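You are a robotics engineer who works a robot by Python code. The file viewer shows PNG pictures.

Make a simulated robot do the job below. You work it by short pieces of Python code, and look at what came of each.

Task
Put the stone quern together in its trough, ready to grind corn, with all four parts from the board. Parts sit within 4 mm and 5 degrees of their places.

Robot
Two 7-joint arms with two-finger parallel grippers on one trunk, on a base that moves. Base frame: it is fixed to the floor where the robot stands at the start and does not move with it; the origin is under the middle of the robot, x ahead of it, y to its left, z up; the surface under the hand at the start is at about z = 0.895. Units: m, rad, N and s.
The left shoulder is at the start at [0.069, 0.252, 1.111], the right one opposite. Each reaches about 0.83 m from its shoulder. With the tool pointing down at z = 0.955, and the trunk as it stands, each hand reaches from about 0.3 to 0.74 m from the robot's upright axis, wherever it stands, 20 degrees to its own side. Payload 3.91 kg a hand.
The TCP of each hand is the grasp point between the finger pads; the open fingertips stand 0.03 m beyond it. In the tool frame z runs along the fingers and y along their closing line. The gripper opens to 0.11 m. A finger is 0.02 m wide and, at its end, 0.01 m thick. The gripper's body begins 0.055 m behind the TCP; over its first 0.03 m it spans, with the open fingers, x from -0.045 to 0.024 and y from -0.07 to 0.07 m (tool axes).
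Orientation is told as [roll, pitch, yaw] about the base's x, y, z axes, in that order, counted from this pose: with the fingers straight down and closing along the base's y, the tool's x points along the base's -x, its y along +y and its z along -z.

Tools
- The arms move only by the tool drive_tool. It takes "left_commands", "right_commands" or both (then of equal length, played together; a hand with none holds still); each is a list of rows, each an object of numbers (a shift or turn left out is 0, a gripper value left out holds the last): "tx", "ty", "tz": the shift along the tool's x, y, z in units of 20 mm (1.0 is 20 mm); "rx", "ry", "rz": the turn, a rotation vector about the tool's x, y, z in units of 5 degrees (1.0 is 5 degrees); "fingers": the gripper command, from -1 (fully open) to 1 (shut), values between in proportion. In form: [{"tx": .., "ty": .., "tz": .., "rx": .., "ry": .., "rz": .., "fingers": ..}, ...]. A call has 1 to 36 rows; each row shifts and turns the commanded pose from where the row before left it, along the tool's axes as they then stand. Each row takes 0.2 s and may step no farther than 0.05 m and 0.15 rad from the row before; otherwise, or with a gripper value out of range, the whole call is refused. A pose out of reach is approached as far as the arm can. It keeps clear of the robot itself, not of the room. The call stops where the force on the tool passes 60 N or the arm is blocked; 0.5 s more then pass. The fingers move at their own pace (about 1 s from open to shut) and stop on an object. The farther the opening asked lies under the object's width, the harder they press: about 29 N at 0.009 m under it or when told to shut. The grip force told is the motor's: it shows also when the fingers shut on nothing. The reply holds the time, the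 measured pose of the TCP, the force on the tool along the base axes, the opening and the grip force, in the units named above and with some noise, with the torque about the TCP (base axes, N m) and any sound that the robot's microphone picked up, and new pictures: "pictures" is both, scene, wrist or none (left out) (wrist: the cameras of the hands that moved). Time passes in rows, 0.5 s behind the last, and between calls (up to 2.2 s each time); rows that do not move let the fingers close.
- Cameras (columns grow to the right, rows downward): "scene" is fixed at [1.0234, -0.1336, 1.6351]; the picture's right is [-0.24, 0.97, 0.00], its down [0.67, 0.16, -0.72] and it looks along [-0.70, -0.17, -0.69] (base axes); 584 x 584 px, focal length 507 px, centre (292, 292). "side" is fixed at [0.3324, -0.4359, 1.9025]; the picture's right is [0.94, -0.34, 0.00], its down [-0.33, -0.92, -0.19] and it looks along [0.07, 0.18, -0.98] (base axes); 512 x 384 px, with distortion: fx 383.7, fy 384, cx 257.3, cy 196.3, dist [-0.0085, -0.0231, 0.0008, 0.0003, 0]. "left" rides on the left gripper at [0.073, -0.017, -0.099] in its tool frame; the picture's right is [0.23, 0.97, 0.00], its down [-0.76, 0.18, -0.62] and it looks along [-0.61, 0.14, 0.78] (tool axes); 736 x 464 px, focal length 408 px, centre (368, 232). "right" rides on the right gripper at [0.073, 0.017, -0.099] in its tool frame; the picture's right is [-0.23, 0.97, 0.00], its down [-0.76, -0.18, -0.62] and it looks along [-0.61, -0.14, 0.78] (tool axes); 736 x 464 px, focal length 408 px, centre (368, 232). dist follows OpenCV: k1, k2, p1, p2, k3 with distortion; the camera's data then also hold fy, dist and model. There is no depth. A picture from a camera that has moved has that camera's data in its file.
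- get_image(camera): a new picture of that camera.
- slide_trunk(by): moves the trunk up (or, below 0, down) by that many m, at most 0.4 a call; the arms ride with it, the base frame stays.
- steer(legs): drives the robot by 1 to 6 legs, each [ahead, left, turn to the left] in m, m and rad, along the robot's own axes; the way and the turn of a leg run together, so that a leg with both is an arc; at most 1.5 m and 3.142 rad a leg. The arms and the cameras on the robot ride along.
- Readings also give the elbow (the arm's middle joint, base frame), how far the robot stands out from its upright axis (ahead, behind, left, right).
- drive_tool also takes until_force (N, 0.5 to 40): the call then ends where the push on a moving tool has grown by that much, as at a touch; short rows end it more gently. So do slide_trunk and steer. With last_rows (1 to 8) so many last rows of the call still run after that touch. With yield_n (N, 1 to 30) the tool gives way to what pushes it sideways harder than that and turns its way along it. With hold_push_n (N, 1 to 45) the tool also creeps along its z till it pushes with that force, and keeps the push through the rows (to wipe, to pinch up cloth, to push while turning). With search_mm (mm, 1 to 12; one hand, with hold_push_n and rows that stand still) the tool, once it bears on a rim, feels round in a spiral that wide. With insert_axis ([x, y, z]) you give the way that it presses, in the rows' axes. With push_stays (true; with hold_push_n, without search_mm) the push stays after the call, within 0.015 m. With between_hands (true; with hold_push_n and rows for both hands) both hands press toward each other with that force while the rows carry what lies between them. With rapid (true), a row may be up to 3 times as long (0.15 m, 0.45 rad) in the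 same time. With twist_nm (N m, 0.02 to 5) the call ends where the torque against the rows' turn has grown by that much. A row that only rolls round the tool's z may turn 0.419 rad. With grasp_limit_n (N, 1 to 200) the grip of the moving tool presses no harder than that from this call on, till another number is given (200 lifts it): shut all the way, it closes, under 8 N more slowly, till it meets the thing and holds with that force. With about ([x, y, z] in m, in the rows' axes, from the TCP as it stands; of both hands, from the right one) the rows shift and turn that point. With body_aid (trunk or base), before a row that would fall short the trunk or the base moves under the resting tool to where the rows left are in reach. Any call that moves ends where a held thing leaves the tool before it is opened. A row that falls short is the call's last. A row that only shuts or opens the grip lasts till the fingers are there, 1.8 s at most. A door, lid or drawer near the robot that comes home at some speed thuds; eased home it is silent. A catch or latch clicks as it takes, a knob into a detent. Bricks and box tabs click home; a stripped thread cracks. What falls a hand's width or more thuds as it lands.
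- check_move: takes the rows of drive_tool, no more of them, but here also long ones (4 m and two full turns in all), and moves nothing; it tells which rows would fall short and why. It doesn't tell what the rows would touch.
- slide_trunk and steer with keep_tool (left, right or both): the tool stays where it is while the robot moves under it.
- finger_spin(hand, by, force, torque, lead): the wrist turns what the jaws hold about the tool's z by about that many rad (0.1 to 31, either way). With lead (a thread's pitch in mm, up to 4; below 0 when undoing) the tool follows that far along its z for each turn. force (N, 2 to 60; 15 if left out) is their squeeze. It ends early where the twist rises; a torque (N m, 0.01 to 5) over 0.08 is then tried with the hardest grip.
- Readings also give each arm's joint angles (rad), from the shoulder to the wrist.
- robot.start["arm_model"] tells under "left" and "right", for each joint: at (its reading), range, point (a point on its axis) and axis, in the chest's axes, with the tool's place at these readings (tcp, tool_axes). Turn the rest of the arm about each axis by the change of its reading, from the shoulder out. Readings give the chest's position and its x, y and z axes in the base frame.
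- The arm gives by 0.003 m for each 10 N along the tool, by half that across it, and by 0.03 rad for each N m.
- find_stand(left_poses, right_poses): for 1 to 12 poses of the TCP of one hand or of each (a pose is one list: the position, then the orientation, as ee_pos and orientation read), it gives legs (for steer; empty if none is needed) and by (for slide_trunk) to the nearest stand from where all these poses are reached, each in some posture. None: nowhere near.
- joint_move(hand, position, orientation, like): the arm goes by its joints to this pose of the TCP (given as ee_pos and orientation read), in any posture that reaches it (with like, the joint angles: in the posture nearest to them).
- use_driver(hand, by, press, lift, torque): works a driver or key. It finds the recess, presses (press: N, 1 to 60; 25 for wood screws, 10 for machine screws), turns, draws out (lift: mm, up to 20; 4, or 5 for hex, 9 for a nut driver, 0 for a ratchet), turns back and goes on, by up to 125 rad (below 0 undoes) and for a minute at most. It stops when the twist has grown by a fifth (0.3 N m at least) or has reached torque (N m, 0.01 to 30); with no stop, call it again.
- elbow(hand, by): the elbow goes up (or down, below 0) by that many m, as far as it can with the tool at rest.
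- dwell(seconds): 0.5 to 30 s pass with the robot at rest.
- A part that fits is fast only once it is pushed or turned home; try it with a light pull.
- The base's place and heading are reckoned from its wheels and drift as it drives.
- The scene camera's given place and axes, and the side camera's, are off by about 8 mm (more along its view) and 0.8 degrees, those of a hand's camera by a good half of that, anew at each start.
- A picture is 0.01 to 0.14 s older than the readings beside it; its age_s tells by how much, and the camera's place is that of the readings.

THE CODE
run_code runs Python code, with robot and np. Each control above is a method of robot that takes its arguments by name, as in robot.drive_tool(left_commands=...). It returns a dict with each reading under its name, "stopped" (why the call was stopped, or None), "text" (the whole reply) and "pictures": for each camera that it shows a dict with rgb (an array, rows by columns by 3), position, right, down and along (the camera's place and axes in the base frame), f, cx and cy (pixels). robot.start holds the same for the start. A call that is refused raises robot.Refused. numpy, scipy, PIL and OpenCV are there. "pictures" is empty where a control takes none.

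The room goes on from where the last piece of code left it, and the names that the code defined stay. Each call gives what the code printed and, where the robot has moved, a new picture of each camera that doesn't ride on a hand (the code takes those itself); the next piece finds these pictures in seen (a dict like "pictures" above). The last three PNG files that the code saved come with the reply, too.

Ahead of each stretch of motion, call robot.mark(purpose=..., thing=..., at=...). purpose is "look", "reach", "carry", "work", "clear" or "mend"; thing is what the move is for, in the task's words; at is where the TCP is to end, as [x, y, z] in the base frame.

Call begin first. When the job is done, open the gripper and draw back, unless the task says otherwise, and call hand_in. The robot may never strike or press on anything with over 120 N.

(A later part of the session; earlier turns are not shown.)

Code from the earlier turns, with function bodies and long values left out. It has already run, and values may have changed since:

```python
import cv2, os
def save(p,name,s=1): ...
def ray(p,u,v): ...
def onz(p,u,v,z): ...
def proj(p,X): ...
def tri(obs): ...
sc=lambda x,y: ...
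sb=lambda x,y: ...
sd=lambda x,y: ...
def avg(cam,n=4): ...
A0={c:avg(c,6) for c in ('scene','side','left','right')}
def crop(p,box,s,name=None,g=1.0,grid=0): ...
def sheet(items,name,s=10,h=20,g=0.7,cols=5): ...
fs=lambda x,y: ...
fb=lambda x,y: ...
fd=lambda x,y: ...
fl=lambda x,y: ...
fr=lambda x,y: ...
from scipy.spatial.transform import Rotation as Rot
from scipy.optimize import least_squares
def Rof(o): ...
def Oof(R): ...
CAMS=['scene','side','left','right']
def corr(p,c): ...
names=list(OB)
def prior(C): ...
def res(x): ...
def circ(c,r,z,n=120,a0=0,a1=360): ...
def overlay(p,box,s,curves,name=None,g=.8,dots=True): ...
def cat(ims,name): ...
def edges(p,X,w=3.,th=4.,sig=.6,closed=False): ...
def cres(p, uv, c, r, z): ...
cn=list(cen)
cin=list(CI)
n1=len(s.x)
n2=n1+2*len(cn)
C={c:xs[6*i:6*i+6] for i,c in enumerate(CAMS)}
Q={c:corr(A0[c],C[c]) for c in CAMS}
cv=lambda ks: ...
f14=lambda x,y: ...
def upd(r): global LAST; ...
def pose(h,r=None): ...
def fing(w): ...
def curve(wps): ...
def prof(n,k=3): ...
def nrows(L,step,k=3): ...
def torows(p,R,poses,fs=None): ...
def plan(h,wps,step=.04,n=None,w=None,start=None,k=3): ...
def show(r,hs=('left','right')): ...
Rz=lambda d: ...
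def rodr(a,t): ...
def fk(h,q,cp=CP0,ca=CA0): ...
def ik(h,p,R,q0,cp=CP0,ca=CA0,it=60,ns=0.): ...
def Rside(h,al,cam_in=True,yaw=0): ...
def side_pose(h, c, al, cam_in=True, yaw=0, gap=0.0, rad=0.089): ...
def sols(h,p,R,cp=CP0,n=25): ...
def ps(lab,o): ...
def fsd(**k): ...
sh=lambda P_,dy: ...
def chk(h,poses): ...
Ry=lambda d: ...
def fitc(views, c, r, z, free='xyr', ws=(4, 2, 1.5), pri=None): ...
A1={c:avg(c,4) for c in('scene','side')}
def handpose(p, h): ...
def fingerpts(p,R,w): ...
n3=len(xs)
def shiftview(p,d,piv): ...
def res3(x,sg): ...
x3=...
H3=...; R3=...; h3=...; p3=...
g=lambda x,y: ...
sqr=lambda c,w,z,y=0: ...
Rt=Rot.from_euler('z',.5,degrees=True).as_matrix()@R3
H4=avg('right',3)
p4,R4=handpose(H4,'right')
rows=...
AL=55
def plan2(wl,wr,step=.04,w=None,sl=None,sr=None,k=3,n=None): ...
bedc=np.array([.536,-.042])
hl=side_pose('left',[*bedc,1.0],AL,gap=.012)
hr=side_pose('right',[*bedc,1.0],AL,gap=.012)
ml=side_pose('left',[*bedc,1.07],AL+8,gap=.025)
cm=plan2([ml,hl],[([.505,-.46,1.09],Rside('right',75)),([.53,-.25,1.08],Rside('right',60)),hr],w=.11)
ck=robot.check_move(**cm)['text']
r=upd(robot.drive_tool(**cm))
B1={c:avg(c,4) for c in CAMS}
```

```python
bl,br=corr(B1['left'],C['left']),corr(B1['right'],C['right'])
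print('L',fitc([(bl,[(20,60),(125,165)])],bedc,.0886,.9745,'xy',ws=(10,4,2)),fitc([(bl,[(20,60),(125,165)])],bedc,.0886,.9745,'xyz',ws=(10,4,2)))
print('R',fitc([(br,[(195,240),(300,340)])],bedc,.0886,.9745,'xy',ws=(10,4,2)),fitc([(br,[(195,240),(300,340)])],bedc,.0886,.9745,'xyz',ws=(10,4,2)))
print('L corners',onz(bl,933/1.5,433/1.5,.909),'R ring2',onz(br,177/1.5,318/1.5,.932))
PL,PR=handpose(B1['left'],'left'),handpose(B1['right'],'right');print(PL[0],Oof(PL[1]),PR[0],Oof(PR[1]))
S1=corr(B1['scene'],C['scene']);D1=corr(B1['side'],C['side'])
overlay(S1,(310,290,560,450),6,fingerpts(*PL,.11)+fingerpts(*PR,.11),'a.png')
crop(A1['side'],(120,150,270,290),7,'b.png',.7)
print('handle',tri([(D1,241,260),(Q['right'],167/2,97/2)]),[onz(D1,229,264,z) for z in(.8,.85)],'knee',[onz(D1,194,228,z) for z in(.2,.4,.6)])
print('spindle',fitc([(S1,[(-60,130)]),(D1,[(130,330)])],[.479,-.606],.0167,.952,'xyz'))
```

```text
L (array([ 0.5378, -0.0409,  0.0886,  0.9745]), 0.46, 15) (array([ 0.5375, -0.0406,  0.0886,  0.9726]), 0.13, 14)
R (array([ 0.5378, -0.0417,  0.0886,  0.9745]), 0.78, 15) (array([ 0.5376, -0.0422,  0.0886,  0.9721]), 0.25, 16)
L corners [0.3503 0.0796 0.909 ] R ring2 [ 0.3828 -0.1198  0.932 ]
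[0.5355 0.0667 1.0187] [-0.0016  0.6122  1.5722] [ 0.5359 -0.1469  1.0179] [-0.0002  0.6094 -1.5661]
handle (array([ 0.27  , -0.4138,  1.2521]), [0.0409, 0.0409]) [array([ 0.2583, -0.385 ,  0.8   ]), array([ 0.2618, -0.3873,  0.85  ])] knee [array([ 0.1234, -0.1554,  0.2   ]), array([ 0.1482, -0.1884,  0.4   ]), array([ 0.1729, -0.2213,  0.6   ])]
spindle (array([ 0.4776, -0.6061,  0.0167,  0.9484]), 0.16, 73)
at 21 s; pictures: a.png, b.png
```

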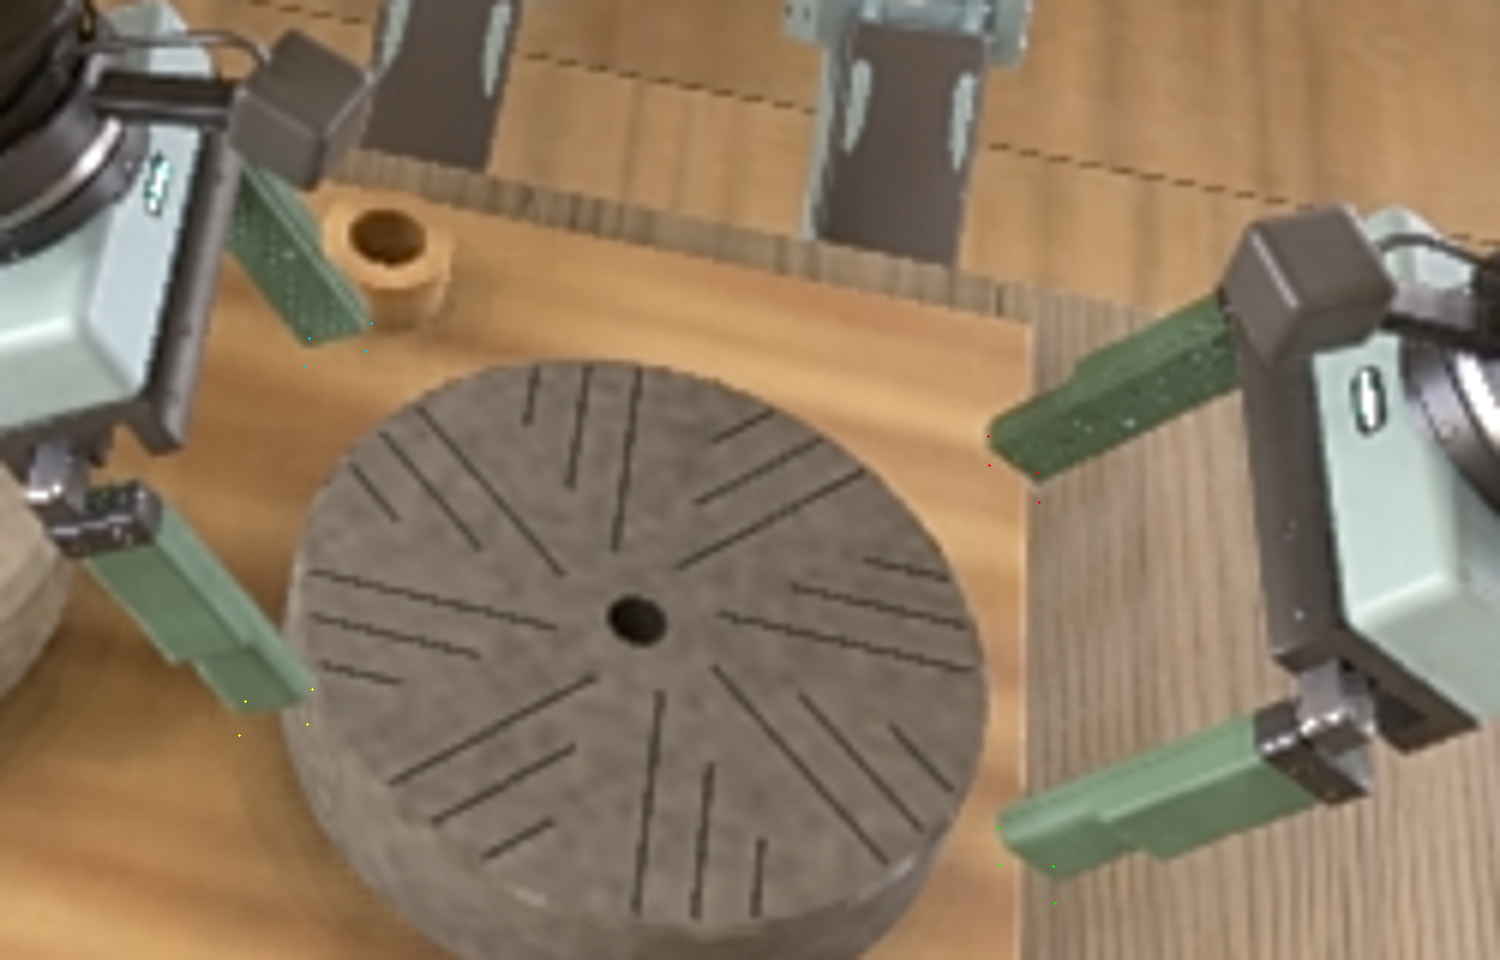

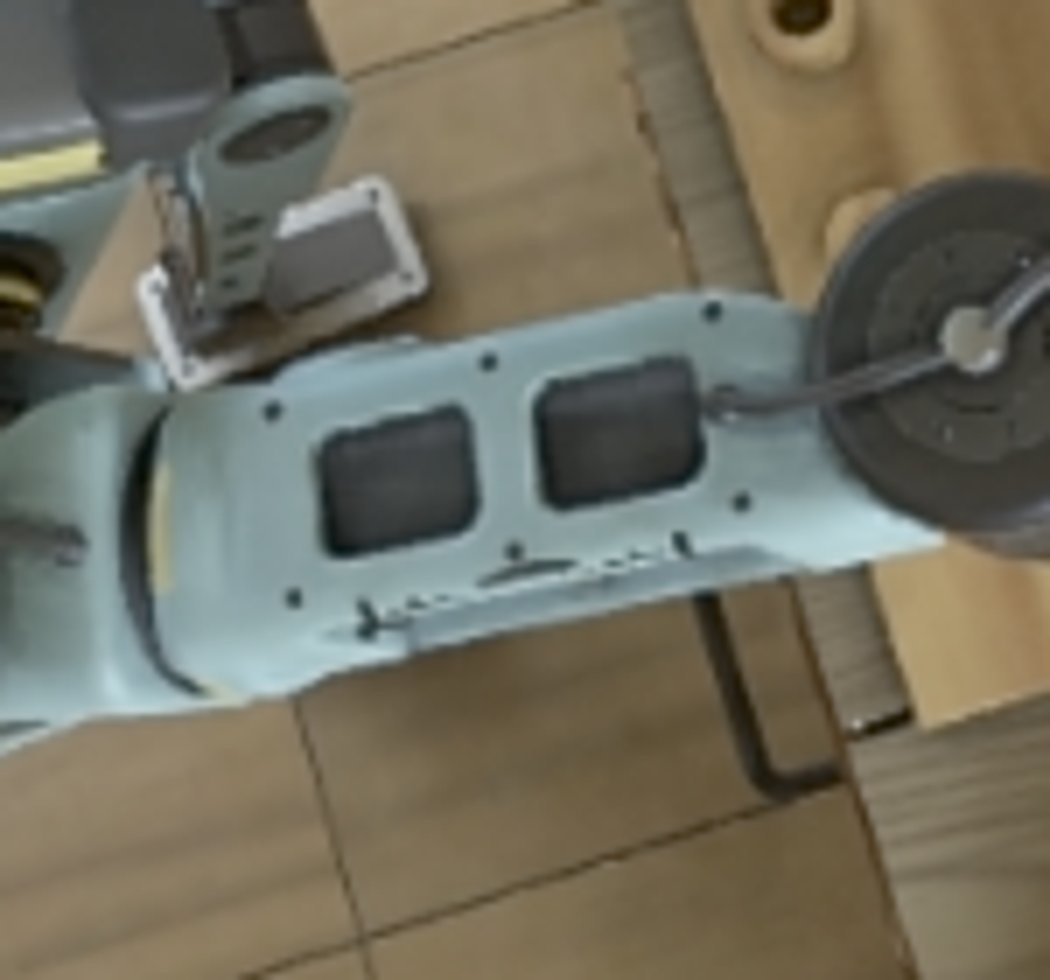

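```python
bedc=np.array([.5376,-.0414]);ZC=.953
wl=[side_pose('left',[*bedc,.972],AL,gap=.010),side_pose('left',[*bedc,ZC+.002],AL,gap=.006),side_pose('left',[*bedc,ZC],AL,gap=.002)]
wr=[side_pose('right',[*bedc,.972],AL,gap=.010),side_pose('right',[*bedc,ZC+.002],AL,gap=.006),side_pose('right',[*bedc,ZC],AL,gap=.002)]
cm=plan2(wl,wr,step=.014,sl=PL,sr=PR,k=2)
r=upd(robot.drive_tool(**cm));show(r)
print(wl[-1][0],wr[-1][0])
B2={c:avg(c,2) for c in ('left','right','scene')}
cat([crop(B2['left'],(120,0,620,300),1),crop(B2['right'],(120,0,620,300),1)],'a.png');crop(B2['scene'],(220,270,560,480),4,'b.png')
if not r['stopped'] and max(np.linalg.norm(r[h+'_wrist_force']) for h in('left','right'))<6:
    robot.mark(purpose='carry',thing='bed stone',at=side_pose('right',[.482,-.607,.967],AL)[0].tolist())
    r=upd(robot.drive_tool(left_commands=[{}]*6,right_commands=[{}]*6,hold_push_n=32,between_hands=True));print(r['text'])
```

```text
t 22.6 stopped None base [0.0034, -0.0002, -0.001] chest [0.0512, -0.0005, 1.1226]
left [0.5383, 0.0547, 0.9722] [0.001, 0.612, 1.57] F [-0.5, -0.1, -0.5] M [0.0, 0.01, -0.01] open 0.1101 0.1 elbow [0.3566, 0.4104, 1.1595] q [2.26, 0.588, -1.784, 1.655, -1.054, 0.941, -0.674]
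right [0.5377, -0.1387, 0.9732] [-0.005, 0.617, -1.579] F [0.0, -0.2, 0.2] M [-0.02, -0.01, 0.0] open 0.1099 0.0 elbow [0.3234, -0.4681, 1.1222] q [2.101, 0.798, -1.564, 1.691, 2.005, -1.126, 2.381]
[0.5376 0.0556 0.9721] [ 0.5376 -0.1384  0.9721]
t: 24.1
left_ee_pos: [0.5379, 0.0508, 0.9722]
left_orientation: [0.0, 0.582, 1.57]
left_wrist_force: [-4.0, 34.0, 1.3]
left_mean force: [-2.43, 22.89, 1.17]
left_moment: [0.66, -0.07, -0.23]
left_opening: 0.1102
left_grasp_force: 0.6
left_joint angles: [2.271, 0.564, -1.789, 1.639, -1.068, 0.962, -0.651]
left_elbow: [0.3635, 0.4057, 1.1626]
right_ee_pos: [0.5376, -0.1341, 0.9734]
right_orientation: [-0.007, 0.586, -1.572]
right_wrist_force: [-4.7, -32.2, 0.0]
right_mean force: [-3.62, -20.97, 0.64]
right_moment: [-0.59, 0.04, 0.55]
right_opening: 0.1099
right_grasp_force: 0.1
right_joint angles: [2.11, 0.775, -1.566, 1.682, 1.991, -1.15, 2.4]
right_elbow: [0.3277, -0.463, 1.1212]
left joints allow a turn about the tool's z of: [2.443, -4.363]
right joints allow a turn about the tool's z of: [1.047, -5.411]
trunk travel left (down, up): [-0.376, 0.139]
robot x, y, heading: [0.0034, -0.0002, -0.001]
stands out: [0.608, 0.3, 0.478, 0.531]
chest position: [0.0496, 0.0003, 1.1216]
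chest axes: [[0.8767, -0.0001, -0.481], [0.0, 1.0, -0.0002], [0.481, 0.0002, 0.8767]]
at 24 s; pictures: scene, side, a.png, b.png
```

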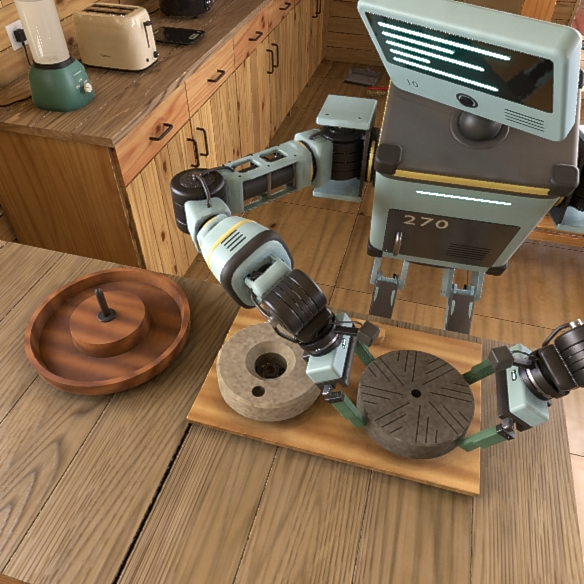

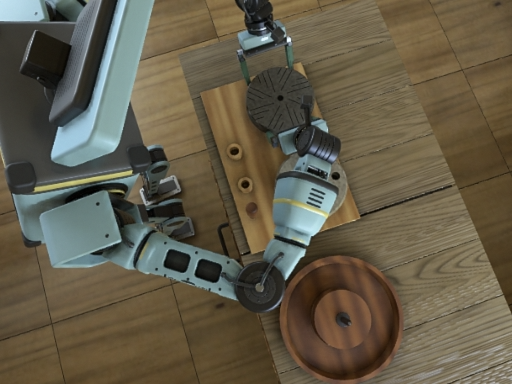

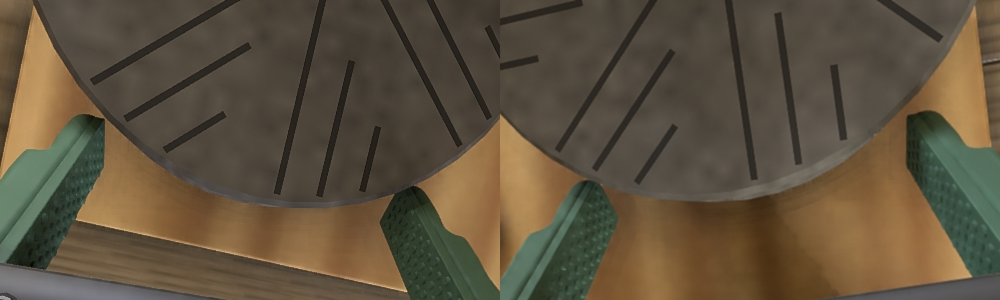

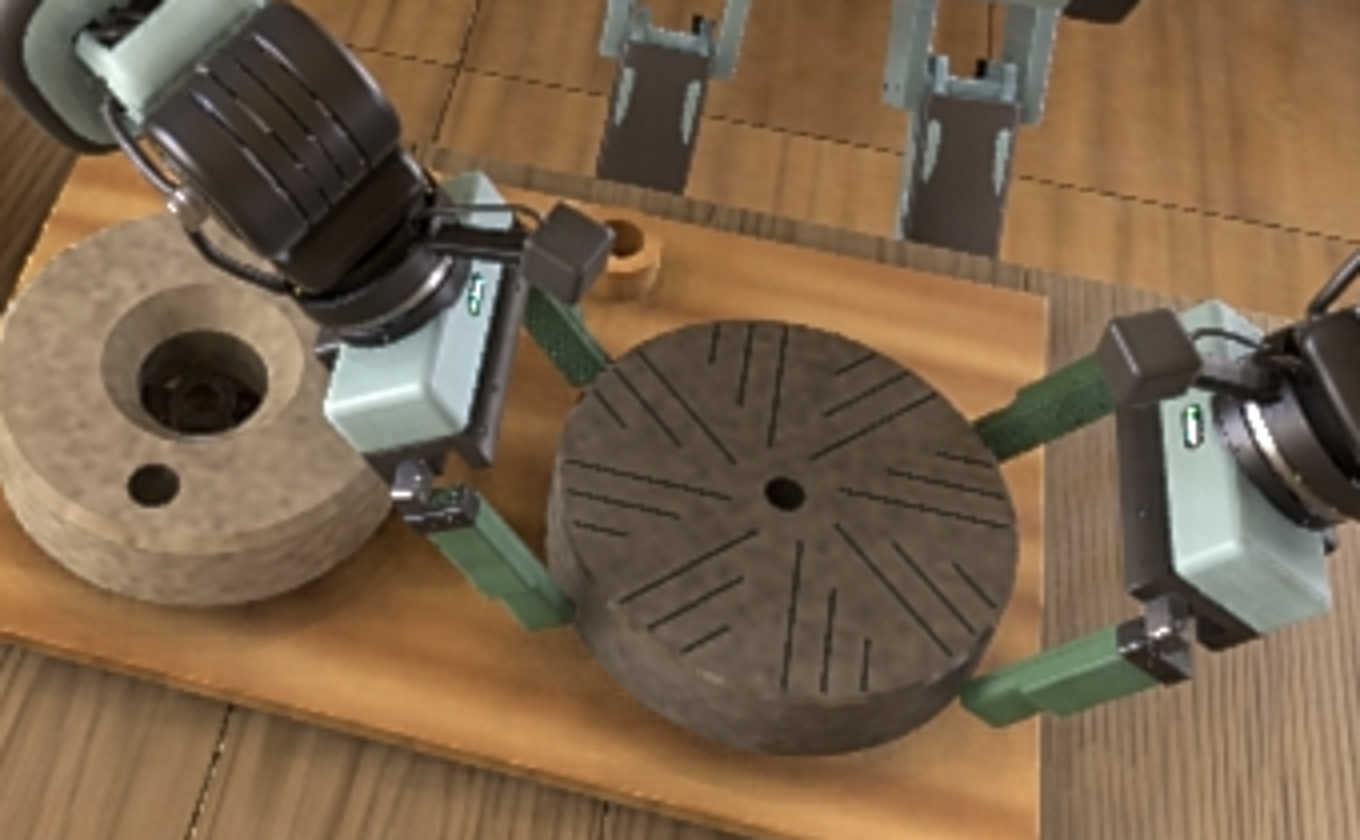

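```python
RC={h:Rside(h,AL) for h in('left','right')}
def both(pts,step=.02,k=2,n=None,still=0):
    # the same shift (base axes, offsets from now) for both hands
    F,L=curve([(np.zeros(3),np.eye(3))]+[(np.array(a,float),np.eye(3)) for a in pts]);n=n or nrows(L,step,k)
    X=[F(s)[0] for s in prof(n,k)]
    return {h+'_commands':torows(np.zeros(3),RC[h],[(x,RC[h]) for x in X])+[{}]*still for h in RC}
def sh2(r):
    print('t',r['t'],'stopped',r['stopped'],r['robot x, y, heading'],r['chest position'],{k:v for k,v in r.items() if k in('sound','sounds')})
    for h in('left','right'):print(h,r[h+'_ee_pos'],r[h+'_orientation'],'F',r[h+'_wrist_force'],'mean',r.get(h+'_mean force'),'M',r[h+'_moment'],'elbow',r[h+'_elbow'],r[h+'_opening'])
    ex=[l for l in r['text'].split('\n') if not l.startswith(('left','right','t:','trunk travel','robot x','stands','chest'))]
    if ex:print(ex)
def hole(z=None,guess=None,rad=.0076,n=4,cams=('scene','side')):
    V=[corr(avg(c,n),C[c]) for c in cams]
    return V,fitc([(v,[(0,355)]) for v in V],guess[:2],rad,guess[2],'xyz' if len(V)>1 else 'xy',ws=(3,2,1.5))
V,hh0=hole(guess=[.5346,-.0422,.9763]);print(hh0)
r=upd(robot.drive_tool(**both([[0,0,.014]],step=.004,still=2),hold_push_n=35,between_hands=True));sh2(r)
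V,hh1=hole(guess=[.5346,-.0422,.987]);print(hh1)
crop(V[0],(320,300,520,480),5,'a.png')
```

```text
(array([ 0.5345, -0.0421,  0.0076,  0.9758]), 0.14, 142)
t 26.0 stopped None [0.0034, -0.0002, -0.001] [0.0529, -0.001, 1.1218] {}
left [0.5411, 0.0506, 0.9784] [0.012, 0.558, 1.577] F [1.2, 35.8, -15.1] mean [2.03, 35.27, -14.47] M [1.05, 0.01, -0.3] elbow [0.3597, 0.4027, 1.1716] 0.1102
right [0.5404, -0.1346, 0.9792] [-0.019, 0.564, -1.577] F [-1.0, -35.4, -14.5] mean [-2.37, -34.99, -13.39] M [-1.06, 0.0, 0.59] elbow [0.3285, -0.4595, 1.1252] 0.11
(array([ 0.5376, -0.0426,  0.0076,  0.9794]), 0.16, 142)
at 26 s; pictures: scene, side, a.png
```

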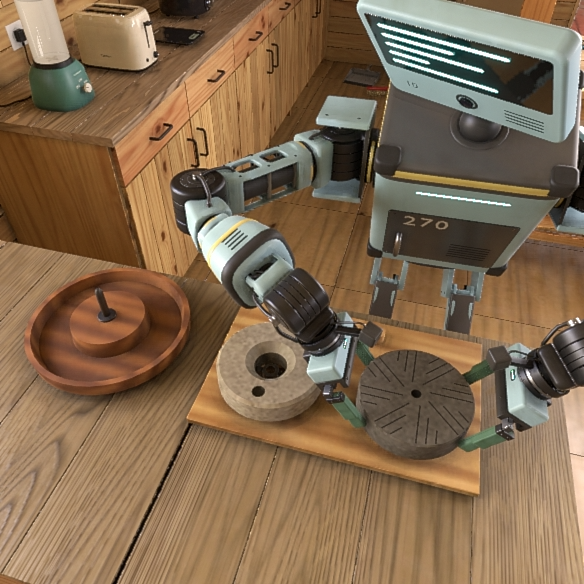

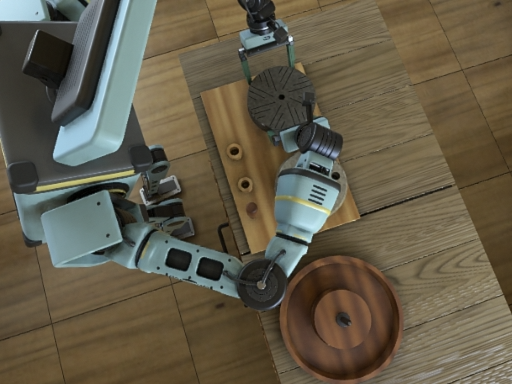

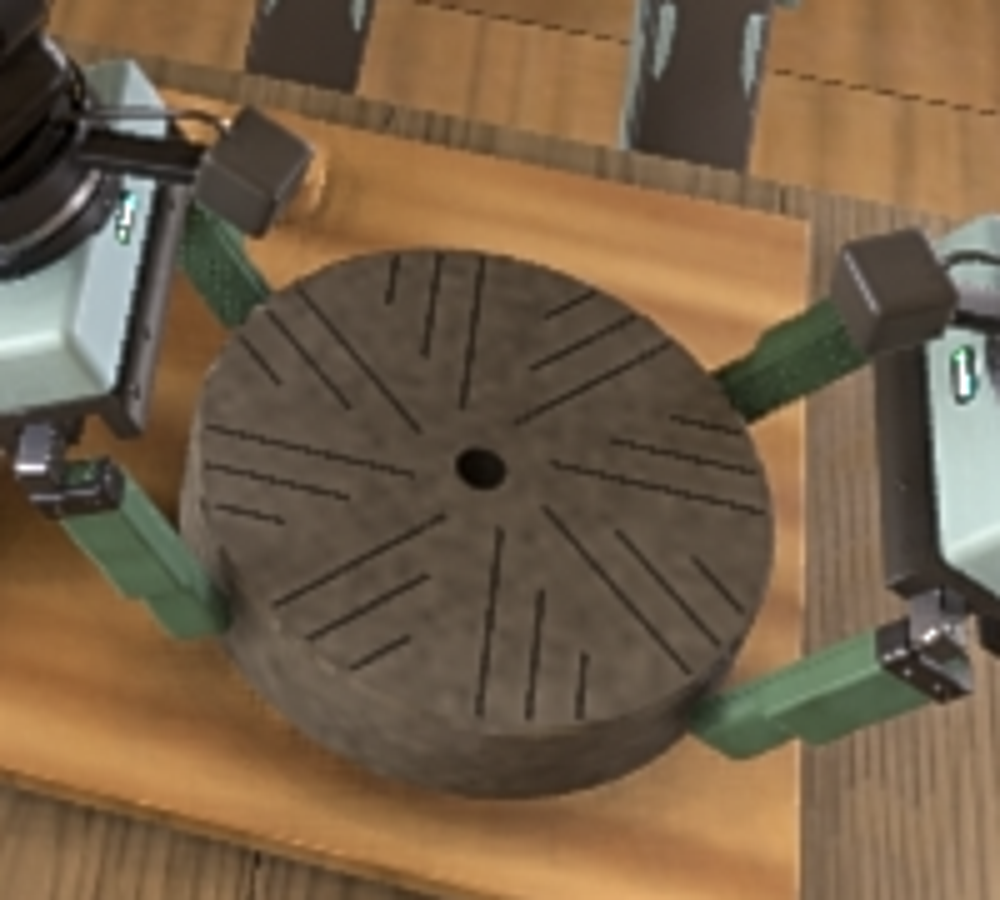

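```python
def inhand(h,n=2):
    # stone rim in the frame of the nominal side pose: uses only the picture, not the arm's reading
    p=avg(h,n);return p
def flow(a,b,box=(200,5,520,130)):
    g=lambda p:cv2.cvtColor(np.asarray(p['rgb'],np.float32),cv2.COLOR_RGB2GRAY)[box[1]:box[3],box[0]:box[2]]
    A,B=g(a),g(b);W=np.eye(2,3,dtype=np.float32)
    cc,W=cv2.findTransformECC(A,B,W,cv2.MOTION_AFFINE,(3,200,1e-7),None,3)
    c=np.array([A.shape[1]/2,A.shape[0]/2,1]);return round(cc,3),'scale',round(float(np.sqrt(np.linalg.det(W[:,:2]))),4),'shift',W@c-c[:2]
K0={h:avg(h,3) for h in RC}
r=upd(robot.dwell(seconds=2));sh2(r)
K1={h:avg(h,3) for h in RC}
for h in RC:print(h,flow(K0[h],K1[h]))
V,hh2=hole(guess=hh1[0][[0,1,3]]);print(hh2)
```

```text
t 28.0 stopped None [0.0034, -0.0002, -0.001] [0.0529, -0.0011, 1.1218] {}
left [0.5412, 0.0505, 0.9781] [0.012, 0.558, 1.575] F [2.1, 35.7, -14.2] mean [1.9, 36.09, -14.06] M [1.07, -0.02, -0.24] elbow [0.3614, 0.4003, 1.1716] 0.1102
right [0.5405, -0.1347, 0.979] [-0.019, 0.564, -1.577] F [-1.5, -35.9, -13.7] mean [-1.73, -36.16, -13.75] M [-1.05, 0.01, 0.6] elbow [0.3285, -0.4595, 1.1252] 0.11
left (0.994, 'scale', 1.0004, 'shift', array([0.0239, 0.0713]))
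right (0.989, 'scale', 1.0002, 'shift', array([0.0131, 0.0054]))
(array([ 0.5377, -0.0427,  0.0076,  0.9792]), 0.18, 142)
at 28 s; pictures: scene, side
```

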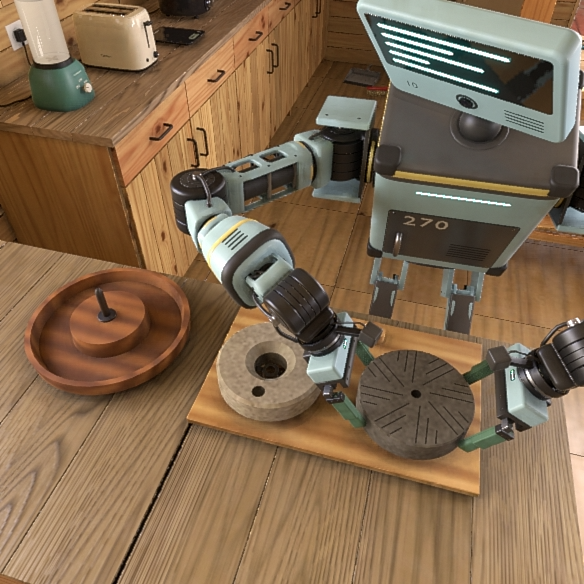

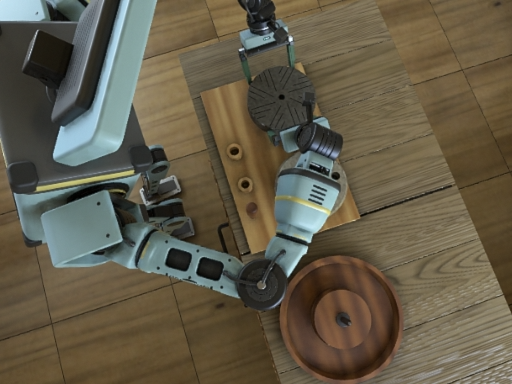

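```python
print('spindle tip',tri([(V[0],197/2,579/2),(V[1],347,321)]))
cm=both([[0,0,.035],[-.002,-.03,.085],[-.007,-.134,.108]],step=.022,k=3)
ck=robot.check_move(**cm)['text'];print(len(cm['left_commands']),ck)
if 'every row' in ck:
    r=upd(robot.drive_tool(**cm,hold_push_n=36,between_hands=True));sh2(r)
    K2={h:avg(h,3) for h in RC}
    for h in RC:print(h,flow(K0[h],K2[h]))
    S2=corr(avg('scene',3),C['scene']);D2=corr(avg('side',3),C['side'])
    gs=[.5307,-.1767,1.087]
    cat([overlay(S2,(230,230,480,430),4,[circ(gs,.0076,gs[2],20),circ(gs,.0886,gs[2]-.002),circ(gs,.0886,gs[2]-.041)]),overlay(D2,(240,60,400,220),4,[circ(gs,.0076,gs[2],20),circ(gs,.0886,gs[2]-.002)])],'a.png')
```

```text
spindle tip (array([ 0.477 , -0.6033,  1.0162]), [0.0027, 0.0027])
12 every row is in reach
t 30.9 stopped None [0.0035, -0.0002, -0.001] [0.0518, -0.0003, 1.1216] {}
left [0.5305, -0.0888, 1.0932] [0.003, 0.612, 1.571] F [-0.4, -0.6, -1.0] mean None M [-0.01, -0.04, 0.02] elbow [0.3832, 0.288, 1.2184] 0.1101
right [0.531, -0.2631, 1.095] [-0.005, 0.614, -1.577] F [0.0, -0.3, 0.8] mean None M [0.04, -0.01, -0.01] elbow [0.2726, -0.5138, 1.1487] 0.1099
left (0.131, 'scale', 0.8227, 'shift', array([-5.6619,  8.8532]))
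right (0.359, 'scale', 0.9778, 'shift', array([ 3.2285, 25.945 ]))
at 31 s; pictures: scene, side, a.png
```

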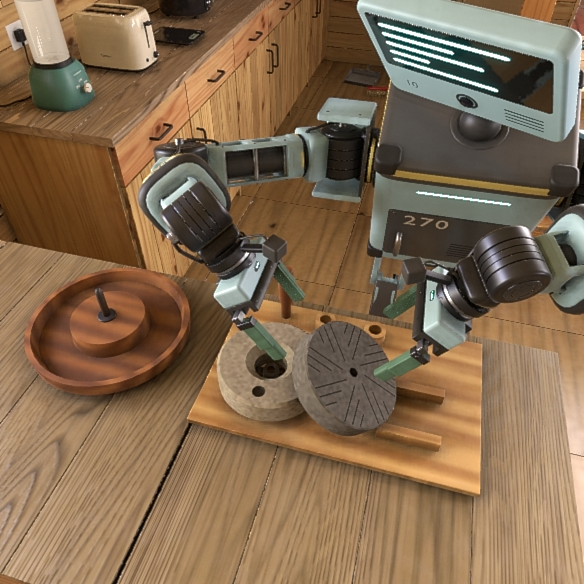

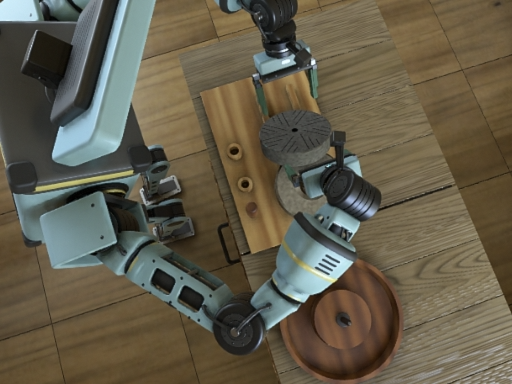

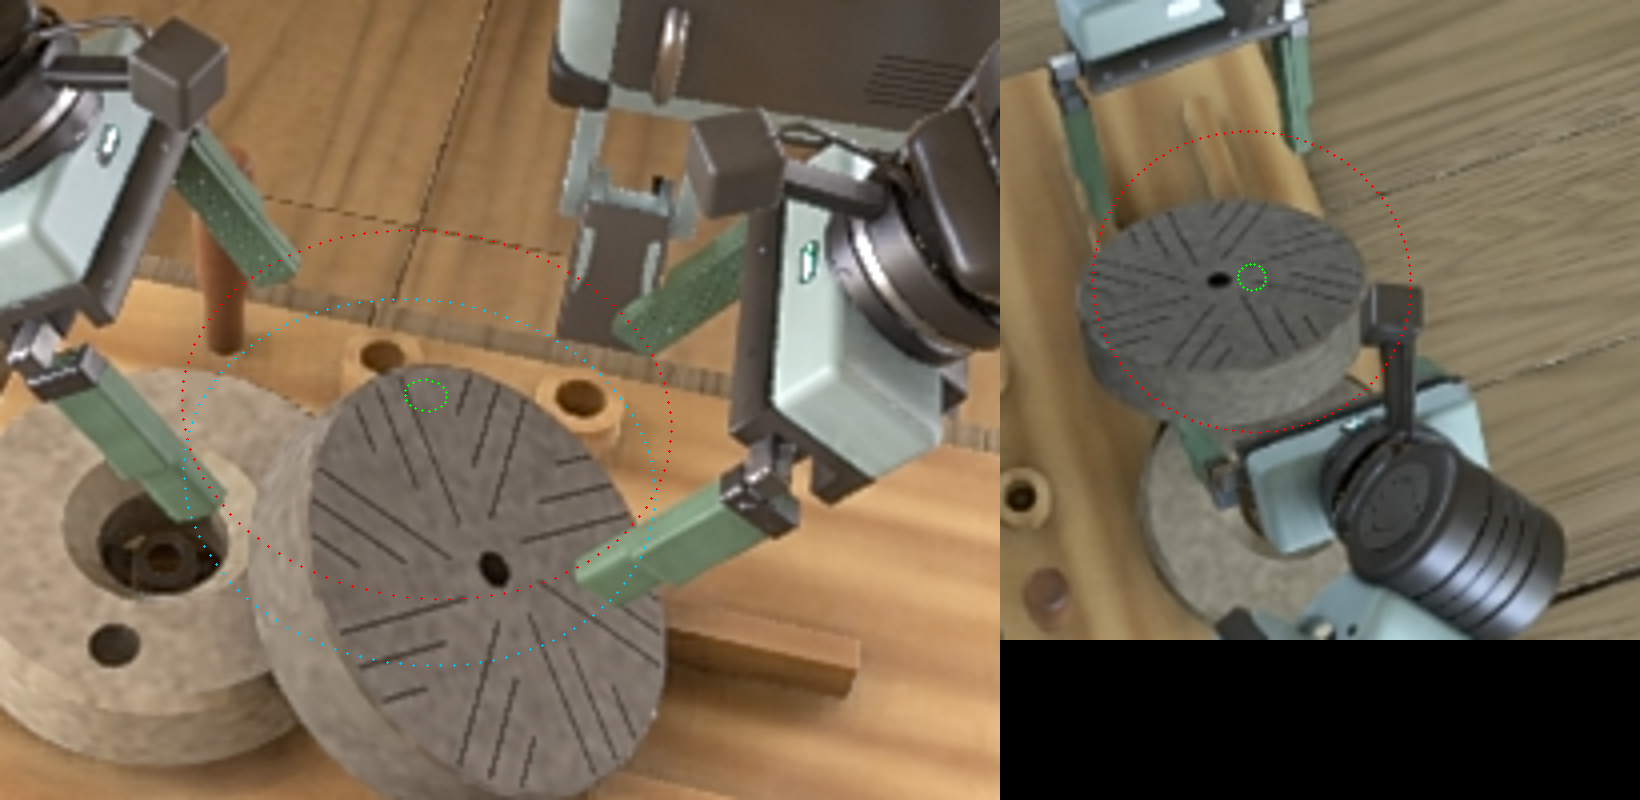

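```python
print(r['text'])
M0={c:avg(c,5) for c in CAMS}
save(M0['left'],'a.png',1.7);save(M0['right'],'b.png',1.7);crop(M0['scene'],(200,280,470,480),6,'c.png',.8)
```

```text
t: 30.9
left_ee_pos: [0.5305, -0.0888, 1.0932]
left_orientation: [0.003, 0.612, 1.571]
left_wrist_force: [-0.4, -0.6, -1.0]
left_moment: [-0.01, -0.04, 0.02]
left_opening: 0.1101
left_grasp_force: 0.1
left_joint angles: [2.407, 0.202, -1.641, 1.363, -0.986, 1.082, -0.469]
left_elbow: [0.3832, 0.288, 1.2184]
right_ee_pos: [0.531, -0.2631, 1.095]
right_orientation: [-0.005, 0.614, -1.577]
right_wrist_force: [0.0, -0.3, 0.8]
right_moment: [0.04, -0.01, -0.01]
right_opening: 0.1099
right_grasp_force: 0.0
right_joint angles: [2.227, 0.984, -1.377, 1.564, 2.154, -1.518, 2.248]
right_elbow: [0.2726, -0.5138, 1.1487]
left joints allow a turn about the tool's z of: [2.618, -4.189]
right joints allow a turn about the tool's z of: [0.873, -5.411]
trunk travel left (down, up): [-0.376, 0.139]
robot x, y, heading: [0.0035, -0.0002, -0.001]
stands out: [0.601, 0.299, 0.355, 0.584]
chest position: [0.0518, -0.0003, 1.1216]
chest axes: [[0.8761, 0.0, -0.4822], [0.0, 1.0, 0.0], [0.4822, 0.0, 0.8761]]
at 31 s; pictures: a.png, b.png, c.png
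```

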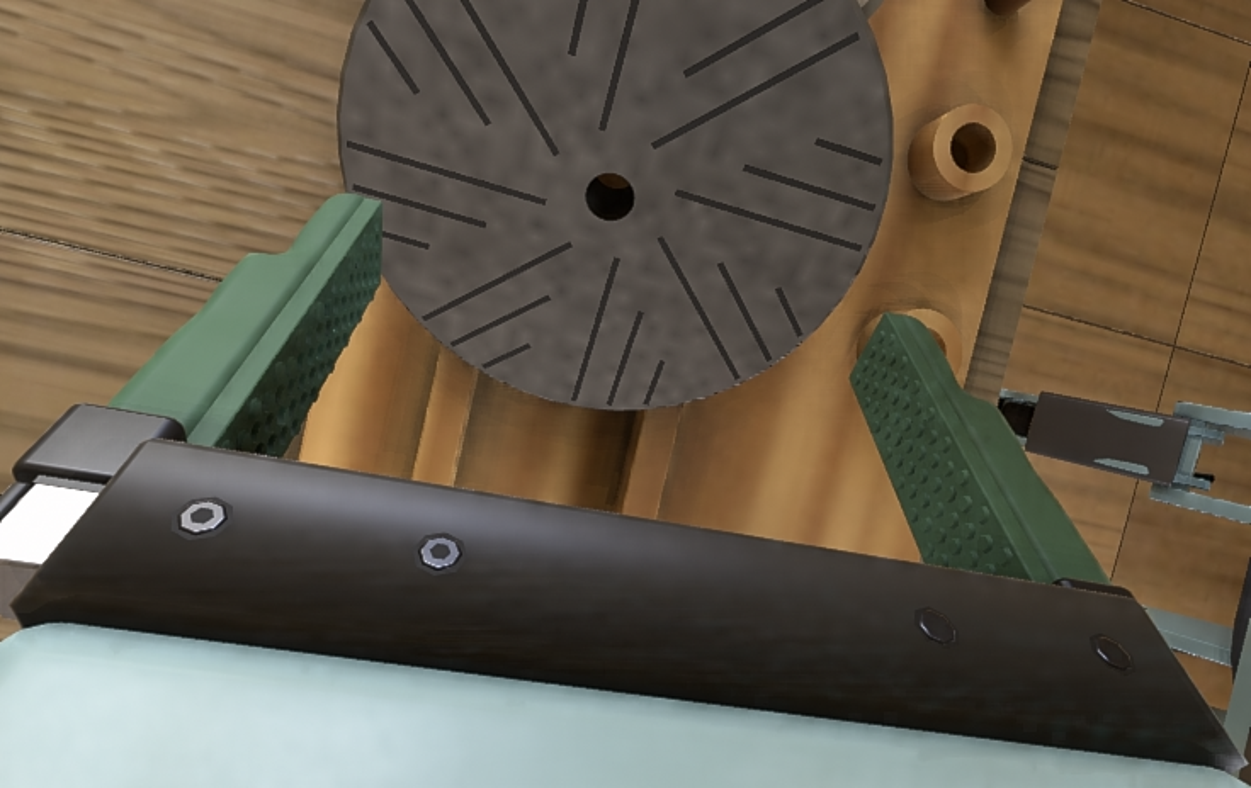

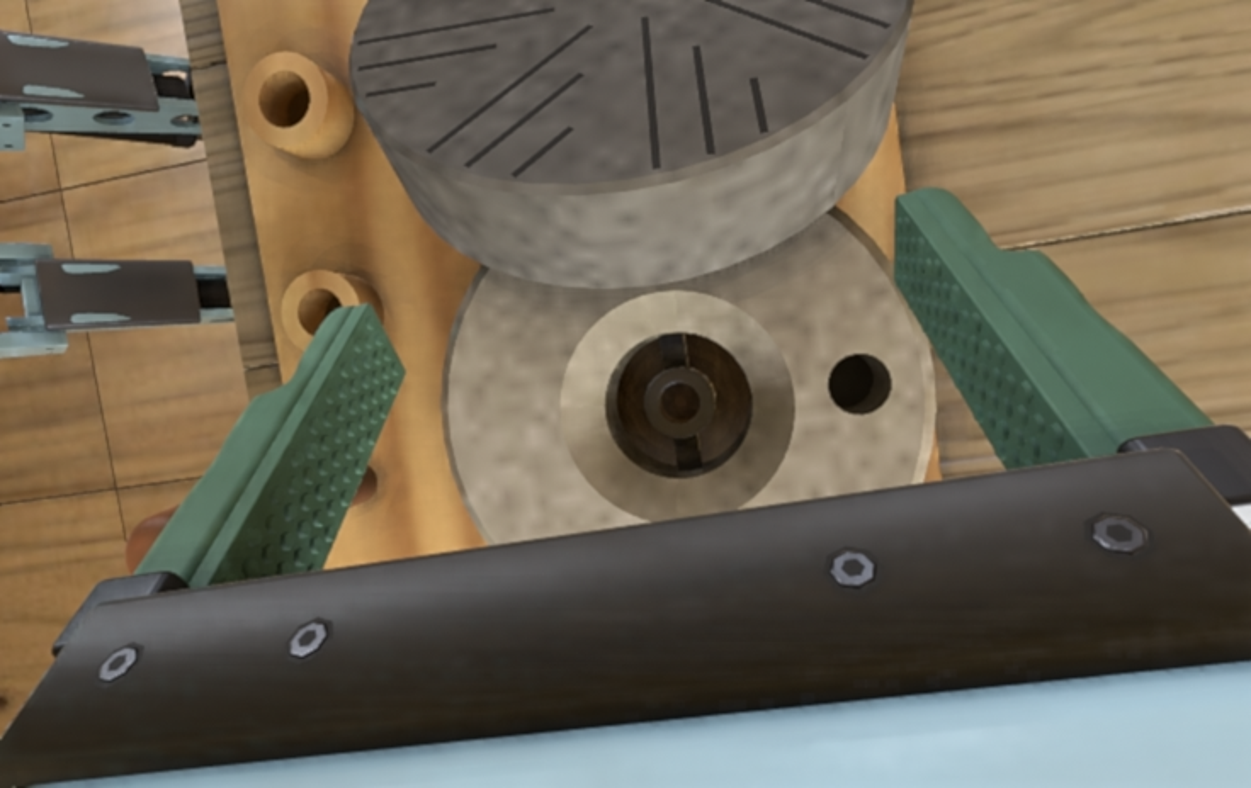

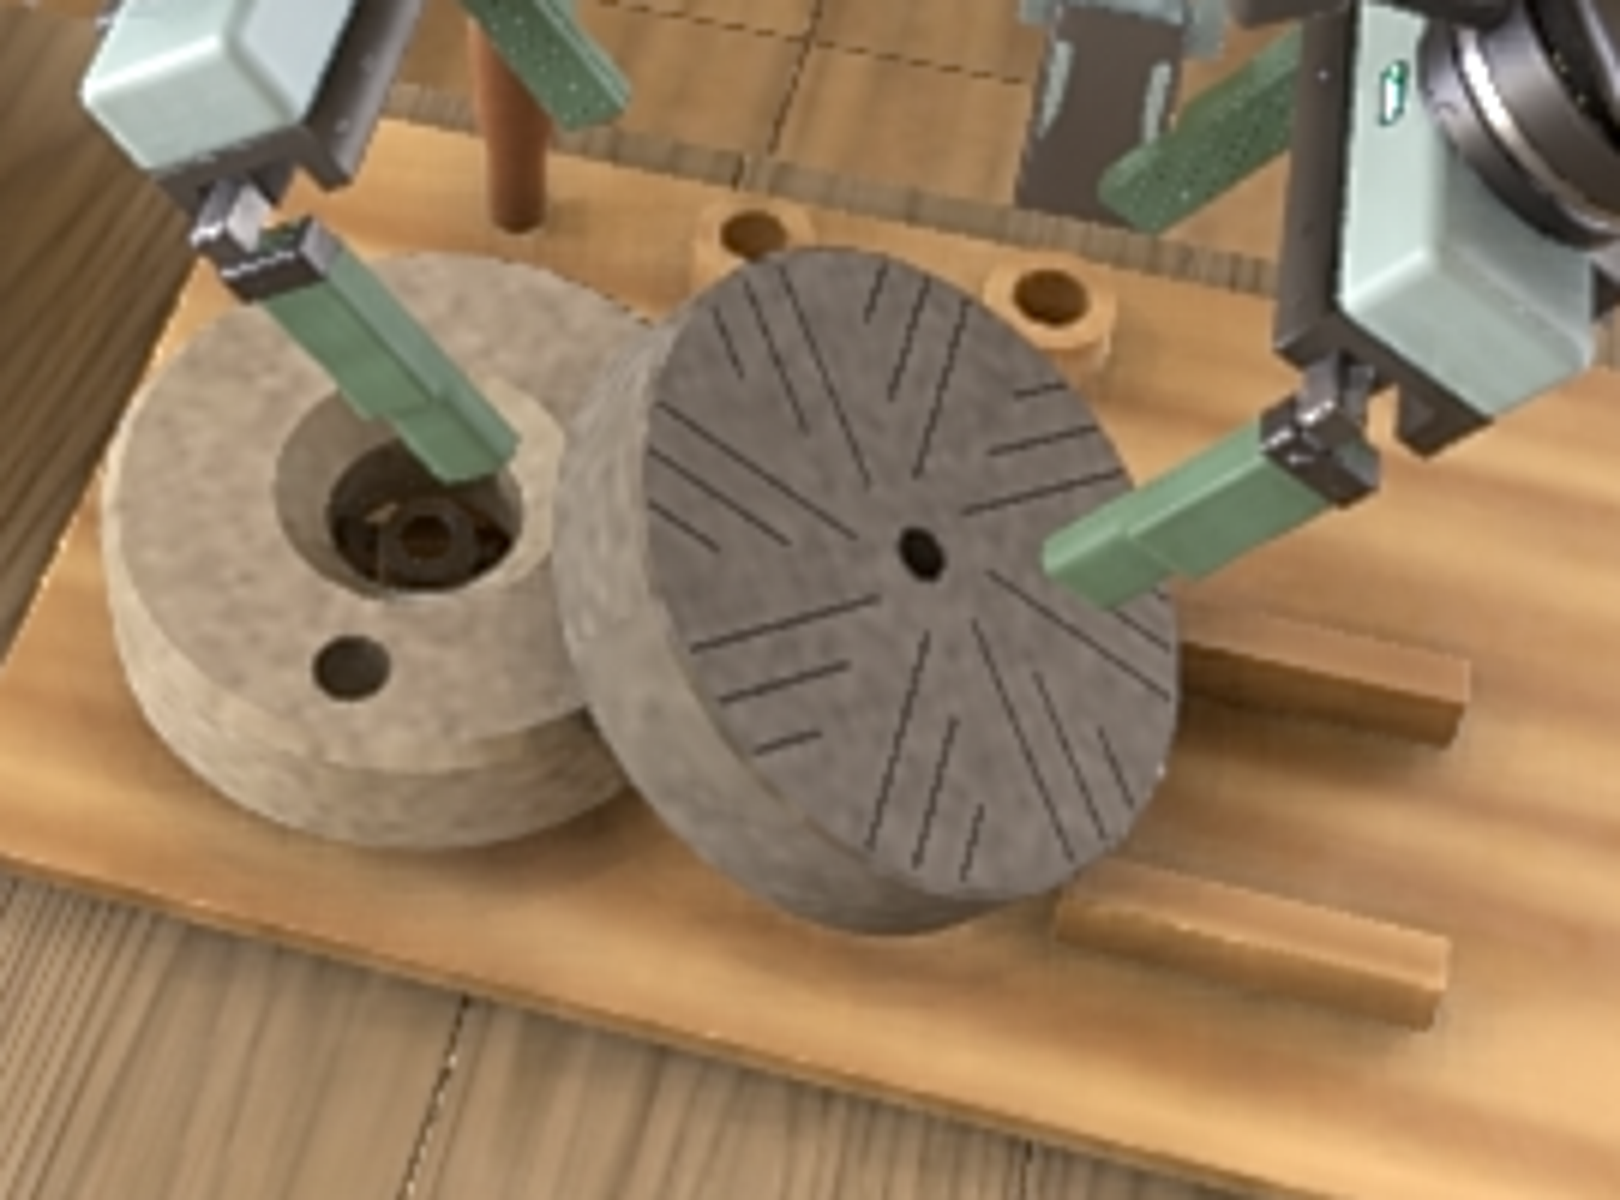

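```python
E3=np.vstack([edges(h3,circ([.4819,-.6072],.0673,.948,20,a,b),2) for a,b in((-35,45),(130,220))])
EL=np.vstack([edges(bl,circ([.5375,-.0406],.0886,.9726,12,a,b),1.5) for a,b in((20,60),(125,165))])
ER=np.vstack([edges(br,circ([.5376,-.0422],.0886,.9721,12,a,b),1.5) for a,b in((195,240),(300,340))])
def res4(x):
    y=np.r_[x[:n3],x[n3+5:n3+11],x[n3:n3+5]]
    Cc={c:x[6*i:6*i+6] for i,c in enumerate(CAMS)};ce_=dict(zip(cn,x[n1:n2].reshape(-1,2)));rz_=dict(zip(cin,x[n2:n3].reshape(-1,2)));X=dict(zip(names,x[27:n1].reshape(-1,3)))
    r=list(res3(y,.0006));ds=x[n3+11:].reshape(3,6)
    for d in ds:r+=list(d[:3]/.0006)+list(d[3:]/.0015)
    a=shiftview(corr(H3,Cc['right']),ds[0],p3);b=shiftview(corr(B1['left'],Cc['left']),ds[1],PL[0]);c=shiftview(corr(B1['right'],Cc['right']),ds[2],PR[0])
    r+=list(cres(a,E3,ce_['tro'],*rz_['boss'])/1.)+list(cres(b,EL,ce_['bed'],*rz_['bedtop'])/1.)+list(cres(c,ER,ce_['bed'],*rz_['bedtop'])/1.)
    r+=list((proj(b,X['c3'])-[933/1.5,433/1.5])/1.)+list((proj(c,X['ring2'])-[177/1.5,318/1.5])/1.)
    return np.array(r)
s4=least_squares(res4,np.r_[x3[:n3],x3[n3+6:],np.zeros(24)],x_scale=.001,loss='soft_l1',f_scale=1.5);x4=s4.x
C={c:x4[6*i:6*i+6] for i,c in enumerate(CAMS)};Q={c:corr(A0[c],C[c]) for c in CAMS};ce=dict(zip(cn,x4[n1:n2].reshape(-1,2)));rz=dict(zip(cin,x4[n2:n3].reshape(-1,2)));XP=dict(zip(names,x4[27:n1].reshape(-1,3)))
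print(s4.cost,C,ce,rz,XP,x4[n3:],sep='\n')
m={c:corr(M0[c],C[c]) for c in CAMS}
print('hole',tri([(m['scene'],200+922/6,280+553/6),(m['side'],240+218/4,60+280/4),(m['left'],610/1.7,197/1.7)]))
print('runner',fitc([(m['right'],[(0,355)])],ce['run'],*rz['eye'],'xyz',ws=(5,2,1.5)),'hh',fitc([(m['right'],[(0,355)])],ce['hh'],*rz['hh'],'xy',ws=(6,2,1.5)))
g=lambda x,y:(200+x/6,280+y/6)
for nm,pts in(('near batten',[(1470,660),(1468,703),(1200,650)]),('far batten',[(1450,938),(1446,985),(1075,897)])):print(nm,[onz(m['scene'],*g(*q),.932) for q in pts])
print('batten foot',onz(m['scene'],*g(1452,745),.9065),onz(m['scene'],*g(1428,1028),.9065))
print('left view',[onz(m['left'],x/1.7,y/1.7,.932) for x,y in((418,470),(457,470),(628,490),(662,490))])
```

```text
105.52854930759887
{'scene': array([ 0.0045, -0.0008, -0.0098, -0.0074,  0.0059, -0.0035]), 'side': array([-0.0001, -0.001 ,  0.002 , -0.0025, -0.0031,  0.0097]), 'left': array([-0.0037,  0.0008, -0.0065,  0.0011,  0.0038, -0.0059]), 'right': array([ 0.0003, -0.0004, -0.0011, -0.001 , -0.003 , -0.0077])}
{'bed': array([ 0.5371, -0.0412]), 'run': array([ 0.5282, -0.2805]), 'tro': array([ 0.481 , -0.6087]), 'hh': array([ 0.592 , -0.2827])}
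{'bedtop': array([0.0895, 0.9712]), 'bedbot': array([0.0894, 0.9324]), 'bedhole': array([0.0077, 0.9735]), 'runtop': array([0.085 , 0.9739]), 'runbot': array([0.0899, 0.9317]), 'eye': array([0.0274, 0.9591]), 'fun': array([0.0416, 0.973 ]), 'hh': array([0.0103, 0.9729]), 'boss': array([0.068 , 0.9462]), 'bossb': array([0.0706, 0.9099]), 'rimo': array([0.1496, 0.9354]), 'rimi': array([0.1392, 0.9345])}
{'bedhole': array([ 0.5369, -0.0412,  0.9736]), 'handlehole': array([ 0.5918, -0.2828,  0.9727]), 'sq': array([ 0.4809, -0.6088,  0.9468]), 'ring1': array([ 0.3755, -0.2147,  0.929 ]), 'ring2': array([ 0.3791, -0.1198,  0.9288]), 'c1': array([ 0.6277, -0.3984,  0.9062]), 'c2': array([0.6449, 0.0698, 0.9063]), 'c3': array([0.3466, 0.0808, 0.9063]), 'c4': array([ 0.3297, -0.3876,  0.906 ]), 'rynd': array([ 0.5281, -0.2803,  0.9464])}
[ 0.6767 -0.2107  0.0168  0.9268  0.9944 -0.0003 -0.0002  0.0004 -0.0001  0.0002  0.     -0.0004 -0.0002  0.0003 -0.0001  0.0003 -0.     -0.0001  0.0001
  0.0001  0.0001 -0.     -0.0002 -0.0002  0.0001  0.0005  0.0001  0.0004  0.0002]
hole (array([ 0.5351, -0.1419,  0.9939]), [0.0003, 0.0006, 0.0003])
runner (array([ 0.5283, -0.2787,  0.0274,  0.9618]), 0.05, 71) hh (array([ 0.5922, -0.2813,  0.0103,  0.9729]), 0.23, 71)
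near batten [array([0.4881, 0.0108, 0.932 ]), array([0.5027, 0.0106, 0.932 ]), array([ 0.5027, -0.0629,  0.932 ])]
far batten [array([0.5774, 0.0078, 0.932 ]), array([0.5913, 0.0072, 0.932 ]), array([ 0.5886, -0.0881,  0.932 ])]
batten foot [0.4993 0.0115 0.9065] [0.5893 0.0078 0.9065]
left view [array([ 0.5877, -0.0298,  0.932 ]), array([ 0.5721, -0.0324,  0.932 ]), array([ 0.4996, -0.0359,  0.932 ]), array([ 0.4849, -0.0384,  0.932 ])]
at 31 s; pictures: none, as the robot has not moved
```

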